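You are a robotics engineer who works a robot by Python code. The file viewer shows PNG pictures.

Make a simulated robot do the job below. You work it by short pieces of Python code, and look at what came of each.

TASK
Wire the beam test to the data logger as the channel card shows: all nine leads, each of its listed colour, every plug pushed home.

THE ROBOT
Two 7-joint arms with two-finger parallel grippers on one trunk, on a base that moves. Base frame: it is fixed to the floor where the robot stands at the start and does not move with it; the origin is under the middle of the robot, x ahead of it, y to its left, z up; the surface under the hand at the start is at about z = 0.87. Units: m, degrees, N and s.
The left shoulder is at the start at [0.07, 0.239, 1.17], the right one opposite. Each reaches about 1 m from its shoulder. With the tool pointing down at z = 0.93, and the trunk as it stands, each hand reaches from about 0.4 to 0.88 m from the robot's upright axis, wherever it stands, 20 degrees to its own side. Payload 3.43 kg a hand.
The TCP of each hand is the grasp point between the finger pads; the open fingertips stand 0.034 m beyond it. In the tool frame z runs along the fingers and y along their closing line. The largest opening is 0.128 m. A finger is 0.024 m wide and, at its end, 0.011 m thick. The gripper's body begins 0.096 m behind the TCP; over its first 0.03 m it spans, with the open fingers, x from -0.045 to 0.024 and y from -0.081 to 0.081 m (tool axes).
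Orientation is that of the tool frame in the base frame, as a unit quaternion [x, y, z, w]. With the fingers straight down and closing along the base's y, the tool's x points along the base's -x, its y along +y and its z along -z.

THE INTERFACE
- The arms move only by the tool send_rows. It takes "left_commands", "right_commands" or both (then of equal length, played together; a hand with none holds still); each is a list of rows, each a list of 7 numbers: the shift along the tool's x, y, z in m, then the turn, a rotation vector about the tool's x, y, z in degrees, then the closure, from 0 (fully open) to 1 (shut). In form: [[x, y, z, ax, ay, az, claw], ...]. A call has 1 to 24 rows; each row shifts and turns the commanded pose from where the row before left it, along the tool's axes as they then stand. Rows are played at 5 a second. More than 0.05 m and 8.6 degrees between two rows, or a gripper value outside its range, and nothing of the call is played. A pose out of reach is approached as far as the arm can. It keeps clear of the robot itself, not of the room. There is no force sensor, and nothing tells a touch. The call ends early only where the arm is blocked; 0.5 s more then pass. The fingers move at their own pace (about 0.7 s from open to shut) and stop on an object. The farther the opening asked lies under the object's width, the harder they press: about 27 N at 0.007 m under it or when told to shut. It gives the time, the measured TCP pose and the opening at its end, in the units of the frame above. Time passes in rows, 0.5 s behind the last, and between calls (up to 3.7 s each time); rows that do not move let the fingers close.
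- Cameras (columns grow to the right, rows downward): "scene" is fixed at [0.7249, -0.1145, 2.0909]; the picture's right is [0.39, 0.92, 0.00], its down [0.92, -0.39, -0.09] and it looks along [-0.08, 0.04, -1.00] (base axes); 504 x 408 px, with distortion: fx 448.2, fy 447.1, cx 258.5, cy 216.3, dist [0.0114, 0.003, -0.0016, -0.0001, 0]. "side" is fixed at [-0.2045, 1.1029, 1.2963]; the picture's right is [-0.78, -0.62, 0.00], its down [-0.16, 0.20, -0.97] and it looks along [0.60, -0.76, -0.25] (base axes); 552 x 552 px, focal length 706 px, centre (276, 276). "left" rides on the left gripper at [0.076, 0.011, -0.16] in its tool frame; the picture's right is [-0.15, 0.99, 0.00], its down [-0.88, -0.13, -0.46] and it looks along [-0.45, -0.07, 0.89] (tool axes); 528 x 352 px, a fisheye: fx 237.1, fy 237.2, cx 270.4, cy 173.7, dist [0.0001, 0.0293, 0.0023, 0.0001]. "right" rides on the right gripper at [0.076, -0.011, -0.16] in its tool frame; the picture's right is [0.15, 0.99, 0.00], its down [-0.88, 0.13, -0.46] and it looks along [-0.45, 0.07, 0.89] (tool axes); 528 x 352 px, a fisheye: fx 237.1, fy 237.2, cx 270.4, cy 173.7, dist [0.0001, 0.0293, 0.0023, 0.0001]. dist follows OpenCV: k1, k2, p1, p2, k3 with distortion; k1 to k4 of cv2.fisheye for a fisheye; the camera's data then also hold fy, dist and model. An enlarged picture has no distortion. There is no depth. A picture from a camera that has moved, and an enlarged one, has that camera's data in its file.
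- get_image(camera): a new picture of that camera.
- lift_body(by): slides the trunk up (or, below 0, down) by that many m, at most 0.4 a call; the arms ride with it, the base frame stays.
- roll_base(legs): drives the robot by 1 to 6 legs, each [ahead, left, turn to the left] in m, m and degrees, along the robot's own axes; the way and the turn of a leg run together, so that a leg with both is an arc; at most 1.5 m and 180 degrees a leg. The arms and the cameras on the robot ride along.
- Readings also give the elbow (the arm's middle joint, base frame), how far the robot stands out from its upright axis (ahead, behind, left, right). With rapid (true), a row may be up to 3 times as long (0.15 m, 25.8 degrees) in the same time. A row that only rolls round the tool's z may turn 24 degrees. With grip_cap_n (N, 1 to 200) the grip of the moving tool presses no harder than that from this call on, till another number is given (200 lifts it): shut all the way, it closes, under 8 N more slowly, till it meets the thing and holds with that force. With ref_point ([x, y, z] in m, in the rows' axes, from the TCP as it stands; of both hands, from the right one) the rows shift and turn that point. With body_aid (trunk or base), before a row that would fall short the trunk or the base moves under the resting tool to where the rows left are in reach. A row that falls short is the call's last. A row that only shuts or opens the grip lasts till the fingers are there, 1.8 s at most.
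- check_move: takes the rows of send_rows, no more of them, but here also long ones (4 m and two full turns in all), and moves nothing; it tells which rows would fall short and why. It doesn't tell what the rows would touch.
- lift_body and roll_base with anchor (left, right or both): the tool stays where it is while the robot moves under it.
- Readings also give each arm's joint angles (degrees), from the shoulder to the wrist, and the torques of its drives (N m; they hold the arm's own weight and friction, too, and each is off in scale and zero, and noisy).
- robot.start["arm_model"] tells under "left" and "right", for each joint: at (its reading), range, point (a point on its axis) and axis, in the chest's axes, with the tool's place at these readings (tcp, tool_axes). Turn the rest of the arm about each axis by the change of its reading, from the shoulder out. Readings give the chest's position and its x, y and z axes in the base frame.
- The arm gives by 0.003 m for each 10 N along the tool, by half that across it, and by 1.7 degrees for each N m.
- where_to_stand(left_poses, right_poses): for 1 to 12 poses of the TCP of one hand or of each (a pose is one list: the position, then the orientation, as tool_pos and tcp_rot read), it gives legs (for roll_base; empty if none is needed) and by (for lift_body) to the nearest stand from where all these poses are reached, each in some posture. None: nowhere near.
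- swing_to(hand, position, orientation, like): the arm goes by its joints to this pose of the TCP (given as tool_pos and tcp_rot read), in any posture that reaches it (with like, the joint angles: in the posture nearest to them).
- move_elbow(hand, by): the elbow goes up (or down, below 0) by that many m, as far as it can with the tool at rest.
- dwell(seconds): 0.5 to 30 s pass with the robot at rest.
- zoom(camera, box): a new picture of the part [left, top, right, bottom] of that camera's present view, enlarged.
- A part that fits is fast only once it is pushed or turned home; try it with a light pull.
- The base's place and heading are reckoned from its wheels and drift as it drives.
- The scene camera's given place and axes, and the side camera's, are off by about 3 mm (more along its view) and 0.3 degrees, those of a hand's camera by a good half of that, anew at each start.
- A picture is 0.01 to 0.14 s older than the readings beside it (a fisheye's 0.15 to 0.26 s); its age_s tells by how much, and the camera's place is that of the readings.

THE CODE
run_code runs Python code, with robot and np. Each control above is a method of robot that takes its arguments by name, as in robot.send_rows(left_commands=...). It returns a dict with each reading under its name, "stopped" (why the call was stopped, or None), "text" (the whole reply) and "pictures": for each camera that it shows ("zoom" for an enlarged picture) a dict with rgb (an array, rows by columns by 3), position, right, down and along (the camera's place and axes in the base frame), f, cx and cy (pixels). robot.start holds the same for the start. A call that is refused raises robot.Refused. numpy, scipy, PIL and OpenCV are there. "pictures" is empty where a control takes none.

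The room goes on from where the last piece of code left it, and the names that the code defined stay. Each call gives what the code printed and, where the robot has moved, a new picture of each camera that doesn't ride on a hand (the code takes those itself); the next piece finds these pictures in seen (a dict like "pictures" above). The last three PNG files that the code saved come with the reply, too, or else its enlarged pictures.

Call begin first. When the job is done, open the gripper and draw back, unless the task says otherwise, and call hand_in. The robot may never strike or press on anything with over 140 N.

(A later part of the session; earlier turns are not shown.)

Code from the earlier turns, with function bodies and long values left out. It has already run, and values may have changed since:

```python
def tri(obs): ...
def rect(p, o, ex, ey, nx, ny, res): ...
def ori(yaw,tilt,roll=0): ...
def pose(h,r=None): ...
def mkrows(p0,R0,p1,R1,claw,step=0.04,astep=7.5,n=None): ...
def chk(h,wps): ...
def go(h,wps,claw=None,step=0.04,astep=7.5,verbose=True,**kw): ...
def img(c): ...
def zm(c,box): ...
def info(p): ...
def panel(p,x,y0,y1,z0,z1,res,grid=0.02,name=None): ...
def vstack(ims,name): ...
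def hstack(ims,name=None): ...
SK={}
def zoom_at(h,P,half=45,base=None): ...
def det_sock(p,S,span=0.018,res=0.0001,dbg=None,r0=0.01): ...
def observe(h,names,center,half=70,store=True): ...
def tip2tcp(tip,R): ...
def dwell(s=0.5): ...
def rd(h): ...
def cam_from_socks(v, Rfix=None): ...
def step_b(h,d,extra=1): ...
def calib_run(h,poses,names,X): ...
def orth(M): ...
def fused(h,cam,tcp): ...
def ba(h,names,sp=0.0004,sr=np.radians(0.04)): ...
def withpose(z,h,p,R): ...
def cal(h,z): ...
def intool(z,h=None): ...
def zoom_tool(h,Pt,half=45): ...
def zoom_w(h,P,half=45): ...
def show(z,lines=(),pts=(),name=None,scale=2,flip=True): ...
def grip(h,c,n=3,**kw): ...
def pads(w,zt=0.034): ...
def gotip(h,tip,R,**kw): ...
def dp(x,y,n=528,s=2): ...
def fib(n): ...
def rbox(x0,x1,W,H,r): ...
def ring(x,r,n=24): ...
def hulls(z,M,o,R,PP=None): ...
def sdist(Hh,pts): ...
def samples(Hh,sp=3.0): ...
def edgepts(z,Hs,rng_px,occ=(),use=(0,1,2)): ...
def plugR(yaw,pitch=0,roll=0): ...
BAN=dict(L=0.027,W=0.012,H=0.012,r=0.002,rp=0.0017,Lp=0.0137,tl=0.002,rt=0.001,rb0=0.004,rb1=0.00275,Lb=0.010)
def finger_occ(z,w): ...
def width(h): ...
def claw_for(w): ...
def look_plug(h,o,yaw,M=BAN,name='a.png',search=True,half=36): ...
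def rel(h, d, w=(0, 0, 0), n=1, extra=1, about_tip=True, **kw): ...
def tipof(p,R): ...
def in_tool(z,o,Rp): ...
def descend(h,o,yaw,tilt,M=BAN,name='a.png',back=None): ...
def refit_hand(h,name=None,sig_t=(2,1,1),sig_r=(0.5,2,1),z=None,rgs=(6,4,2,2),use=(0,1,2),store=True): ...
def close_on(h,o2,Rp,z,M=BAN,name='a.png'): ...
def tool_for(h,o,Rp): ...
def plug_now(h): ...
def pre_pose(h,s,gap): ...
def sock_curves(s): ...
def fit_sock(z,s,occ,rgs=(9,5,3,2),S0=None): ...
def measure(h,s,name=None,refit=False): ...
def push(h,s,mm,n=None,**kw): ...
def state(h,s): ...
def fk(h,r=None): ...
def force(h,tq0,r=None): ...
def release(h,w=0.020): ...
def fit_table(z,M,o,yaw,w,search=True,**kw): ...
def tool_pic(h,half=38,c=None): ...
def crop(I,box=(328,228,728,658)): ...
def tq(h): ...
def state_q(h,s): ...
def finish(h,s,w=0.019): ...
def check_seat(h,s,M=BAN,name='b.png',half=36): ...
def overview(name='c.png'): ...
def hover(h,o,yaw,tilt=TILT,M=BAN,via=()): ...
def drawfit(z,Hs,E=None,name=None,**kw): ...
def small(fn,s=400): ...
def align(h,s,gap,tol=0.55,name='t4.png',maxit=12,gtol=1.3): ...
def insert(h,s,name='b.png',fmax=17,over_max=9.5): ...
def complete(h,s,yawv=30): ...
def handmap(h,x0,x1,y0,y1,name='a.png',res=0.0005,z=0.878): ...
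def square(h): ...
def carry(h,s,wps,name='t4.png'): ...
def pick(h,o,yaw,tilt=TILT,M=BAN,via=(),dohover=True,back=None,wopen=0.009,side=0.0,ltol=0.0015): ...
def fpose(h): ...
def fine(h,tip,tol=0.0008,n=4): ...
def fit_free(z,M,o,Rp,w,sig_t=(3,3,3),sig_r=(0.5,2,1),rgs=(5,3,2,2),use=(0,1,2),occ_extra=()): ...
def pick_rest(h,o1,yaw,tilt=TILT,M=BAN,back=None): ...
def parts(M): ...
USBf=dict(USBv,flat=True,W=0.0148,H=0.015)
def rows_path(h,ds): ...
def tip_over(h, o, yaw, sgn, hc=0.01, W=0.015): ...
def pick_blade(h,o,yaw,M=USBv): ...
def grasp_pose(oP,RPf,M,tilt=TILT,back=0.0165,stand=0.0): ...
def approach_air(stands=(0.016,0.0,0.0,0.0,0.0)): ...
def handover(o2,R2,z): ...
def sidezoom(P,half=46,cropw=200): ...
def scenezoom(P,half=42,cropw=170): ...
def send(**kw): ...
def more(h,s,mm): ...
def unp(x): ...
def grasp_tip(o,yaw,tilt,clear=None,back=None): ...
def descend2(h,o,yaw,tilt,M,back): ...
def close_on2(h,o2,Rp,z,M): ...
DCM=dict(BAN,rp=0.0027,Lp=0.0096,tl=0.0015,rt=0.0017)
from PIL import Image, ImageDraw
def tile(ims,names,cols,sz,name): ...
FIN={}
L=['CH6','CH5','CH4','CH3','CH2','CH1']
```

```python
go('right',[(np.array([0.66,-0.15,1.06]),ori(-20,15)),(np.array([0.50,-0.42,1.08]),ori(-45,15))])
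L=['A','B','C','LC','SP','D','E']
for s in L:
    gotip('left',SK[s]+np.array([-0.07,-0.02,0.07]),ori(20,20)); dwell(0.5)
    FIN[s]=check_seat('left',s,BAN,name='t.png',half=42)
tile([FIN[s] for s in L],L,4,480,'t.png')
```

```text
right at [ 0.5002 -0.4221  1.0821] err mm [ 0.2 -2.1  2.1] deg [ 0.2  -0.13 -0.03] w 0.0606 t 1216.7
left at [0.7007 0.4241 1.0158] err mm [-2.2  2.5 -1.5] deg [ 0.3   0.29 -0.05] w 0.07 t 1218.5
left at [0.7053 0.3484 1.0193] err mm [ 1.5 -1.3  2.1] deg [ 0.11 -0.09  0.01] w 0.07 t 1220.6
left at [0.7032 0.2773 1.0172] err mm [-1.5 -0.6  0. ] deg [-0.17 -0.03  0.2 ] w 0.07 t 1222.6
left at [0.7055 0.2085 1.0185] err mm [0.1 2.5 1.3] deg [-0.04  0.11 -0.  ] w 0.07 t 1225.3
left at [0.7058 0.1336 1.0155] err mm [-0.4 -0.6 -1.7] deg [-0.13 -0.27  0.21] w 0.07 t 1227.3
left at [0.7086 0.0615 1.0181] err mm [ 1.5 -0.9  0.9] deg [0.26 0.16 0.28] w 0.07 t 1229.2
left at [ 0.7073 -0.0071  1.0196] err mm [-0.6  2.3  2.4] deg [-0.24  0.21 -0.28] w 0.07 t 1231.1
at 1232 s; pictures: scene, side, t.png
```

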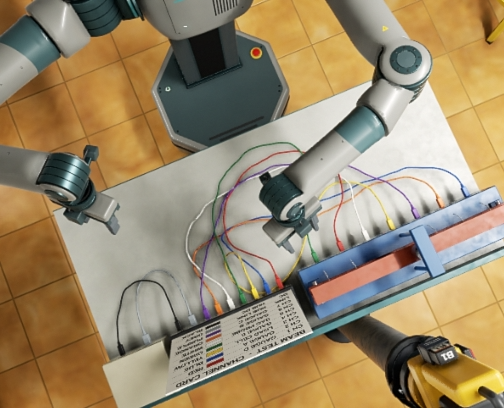

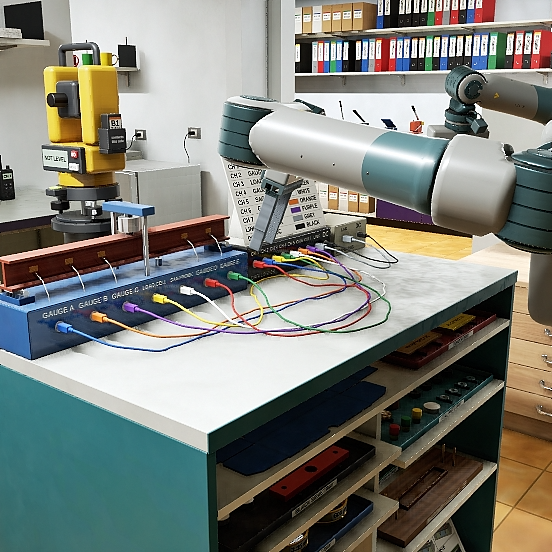

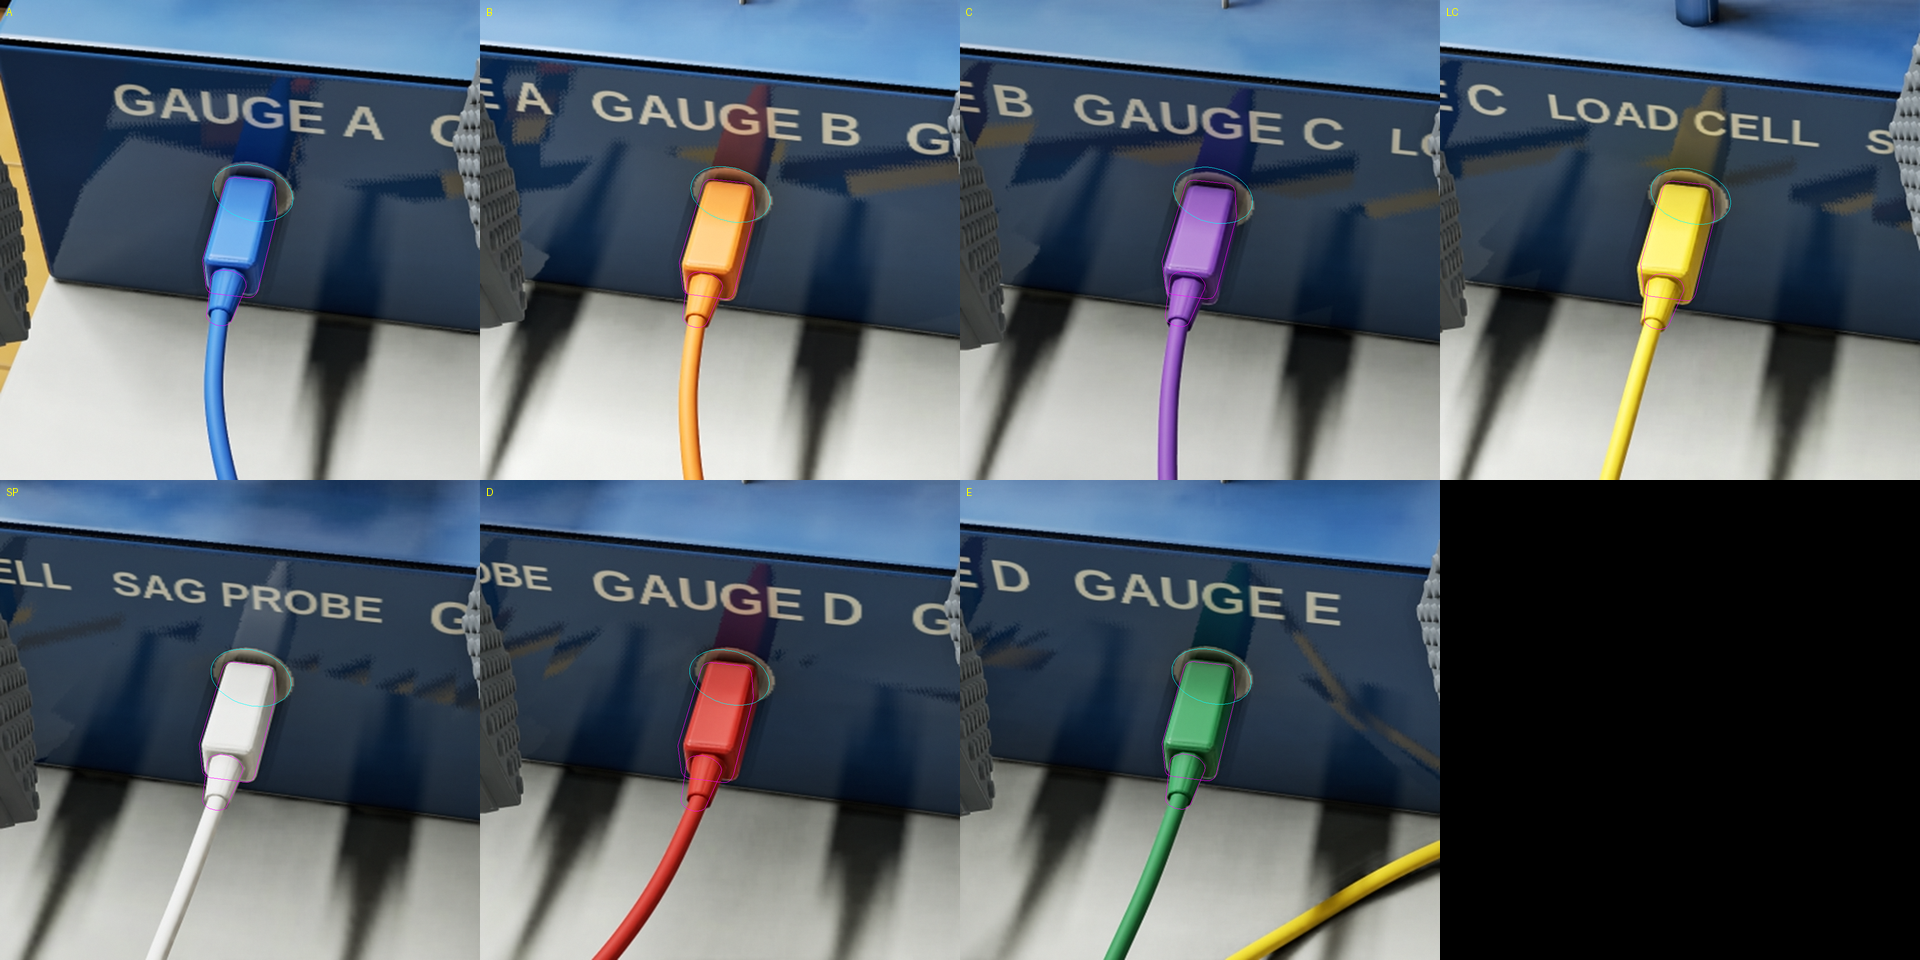

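```python
go('left',[(np.array([0.62,0.08,1.08]),ori(25,15)),(np.array([0.48,0.42,1.12]),ori(55,15))])
go('right',[(np.array([0.48,-0.42,1.12]),ori(-45,15))])
grip('left',0.0,3); grip('right',0.0,3); dwell(3)
a=zm('scene',[150,270,330,408]); Image.fromarray(a['rgb']).rotate(180-23,resample=Image.BICUBIC,expand=True).resize((900,800),Image.LANCZOS).save('a.png')
s0=robot.start['pictures']; n1=robot.get_image(camera='scene')['pictures']['scene']; n2=robot.get_image(camera='side')['pictures']['side']
W=Image.new('RGB',(1104,960)); W.paste(Image.fromarray(s0['scene']['rgb']),(0,0)); W.paste(Image.fromarray(n1['rgb']),(552,0)); W.paste(Image.fromarray(s0['side']['rgb']),(0,408)); W.paste(Image.fromarray(n2['rgb']),(552,408)); W.save('b.png')
overview('c.png')
print(pose('left')[0],pose('right')[0])
```

```text
left at [0.4761 0.4184 1.121 ] err mm [-3.9 -1.6  1. ] deg [ 0.07 -0.02  0.3 ] w 0.07 t 1235.6
right at [ 0.4798 -0.4206  1.1201] err mm [-0.2 -0.6  0.1] deg [ 0.09 -0.09 -0.05] w 0.0606 t 1236.5
[0.4761 0.4193 1.1203] [ 0.4786 -0.4205  1.1214]
at 1242 s; pictures: scene, side, a.png, b.png, c.png
```

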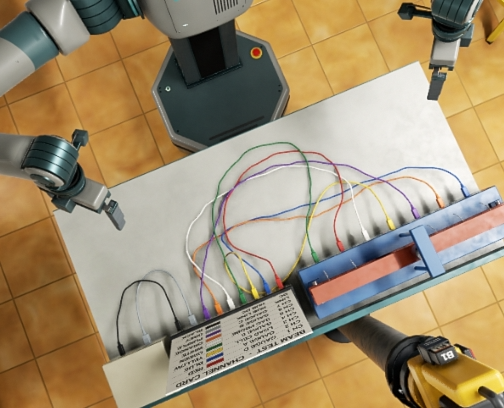

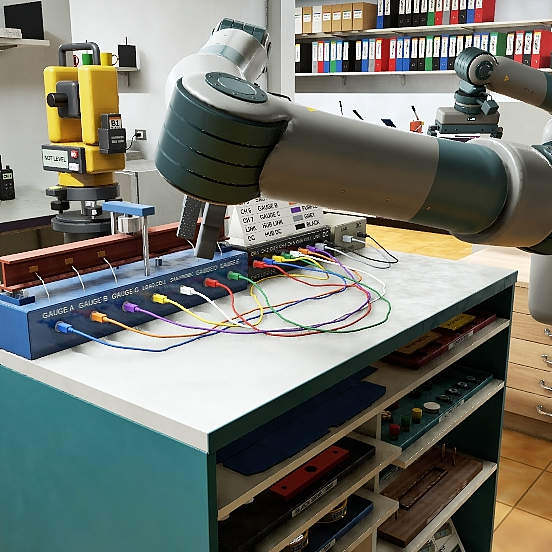

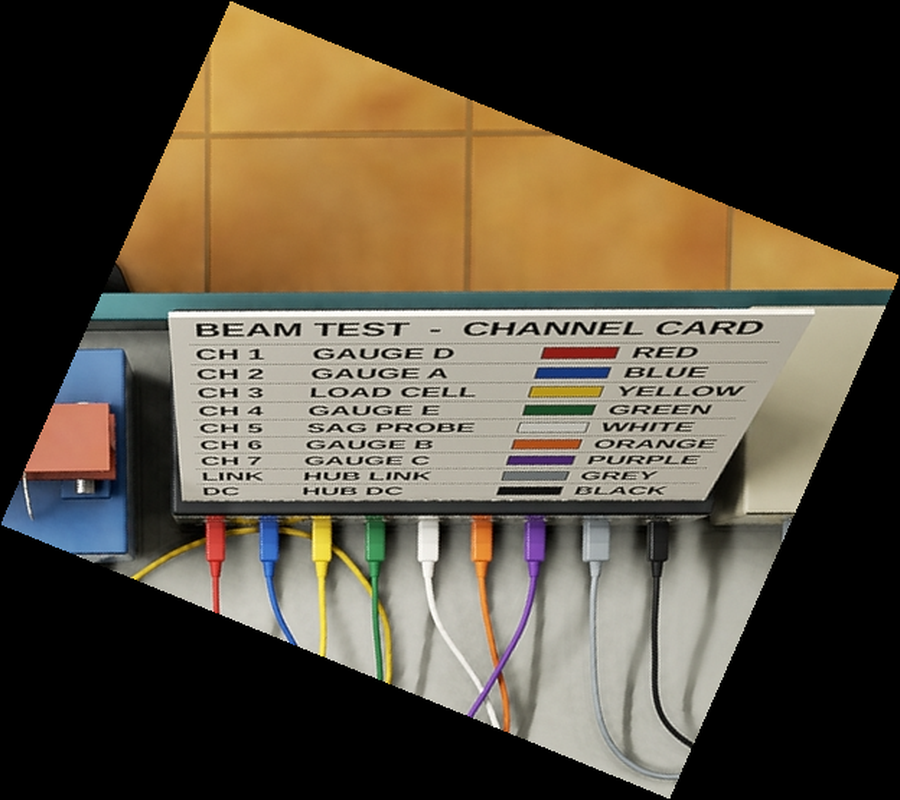

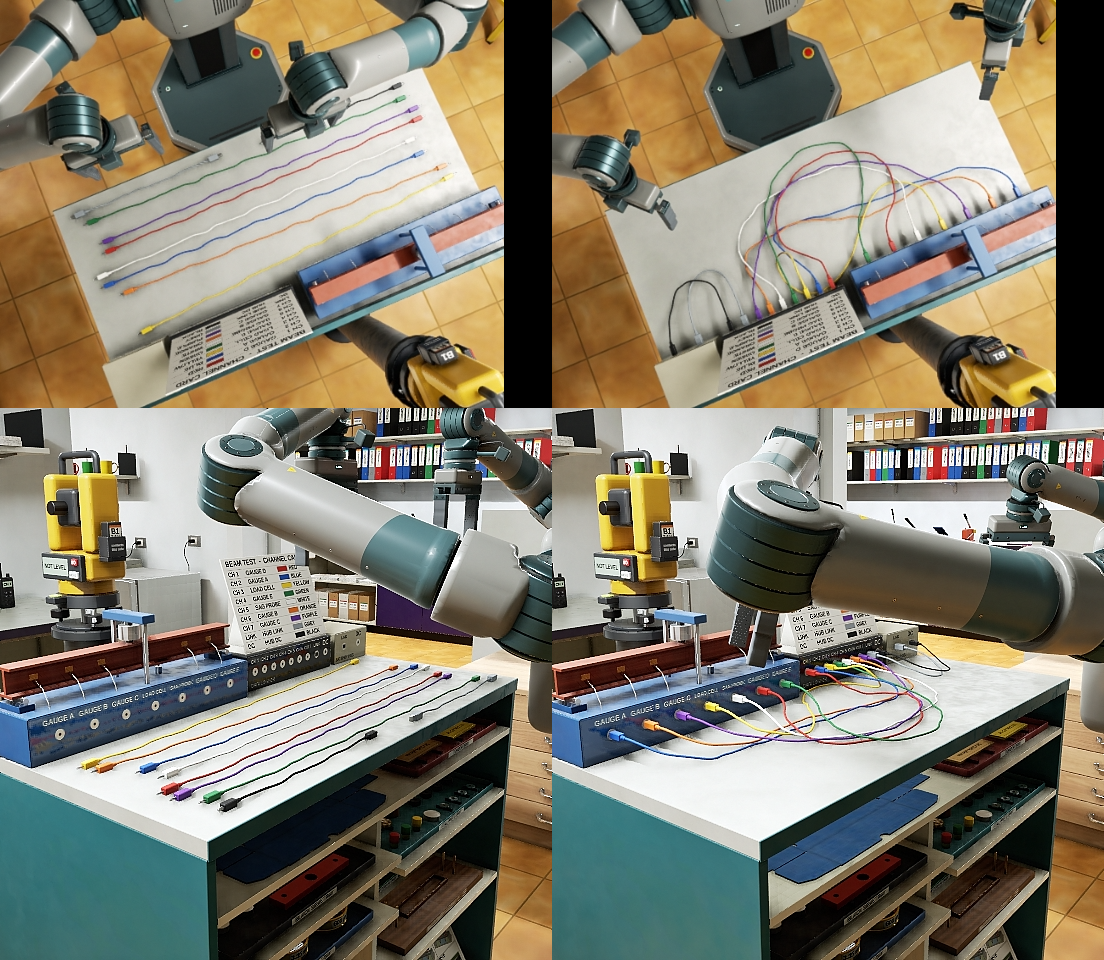

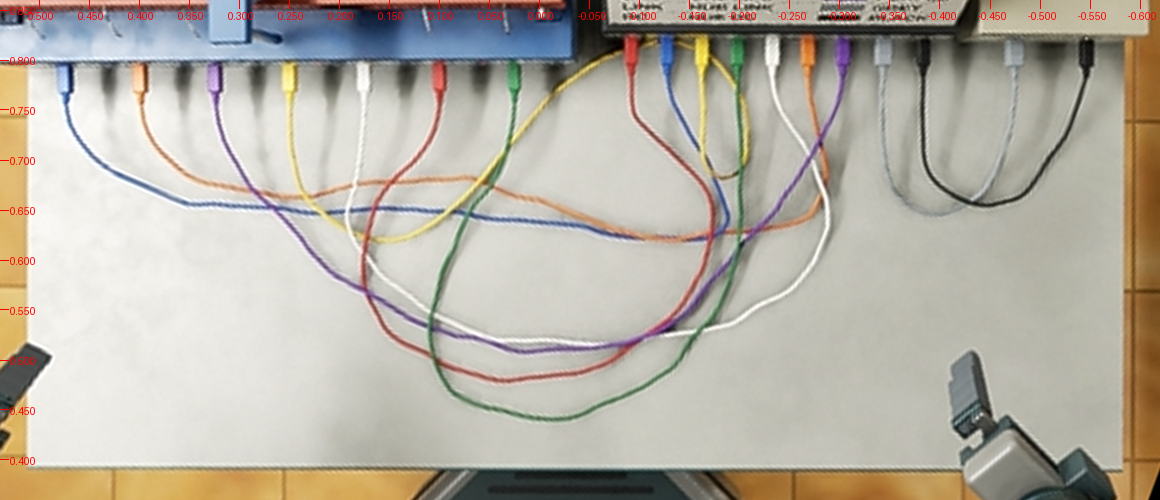

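Request:
hand_in()

```text
Handed in.
```

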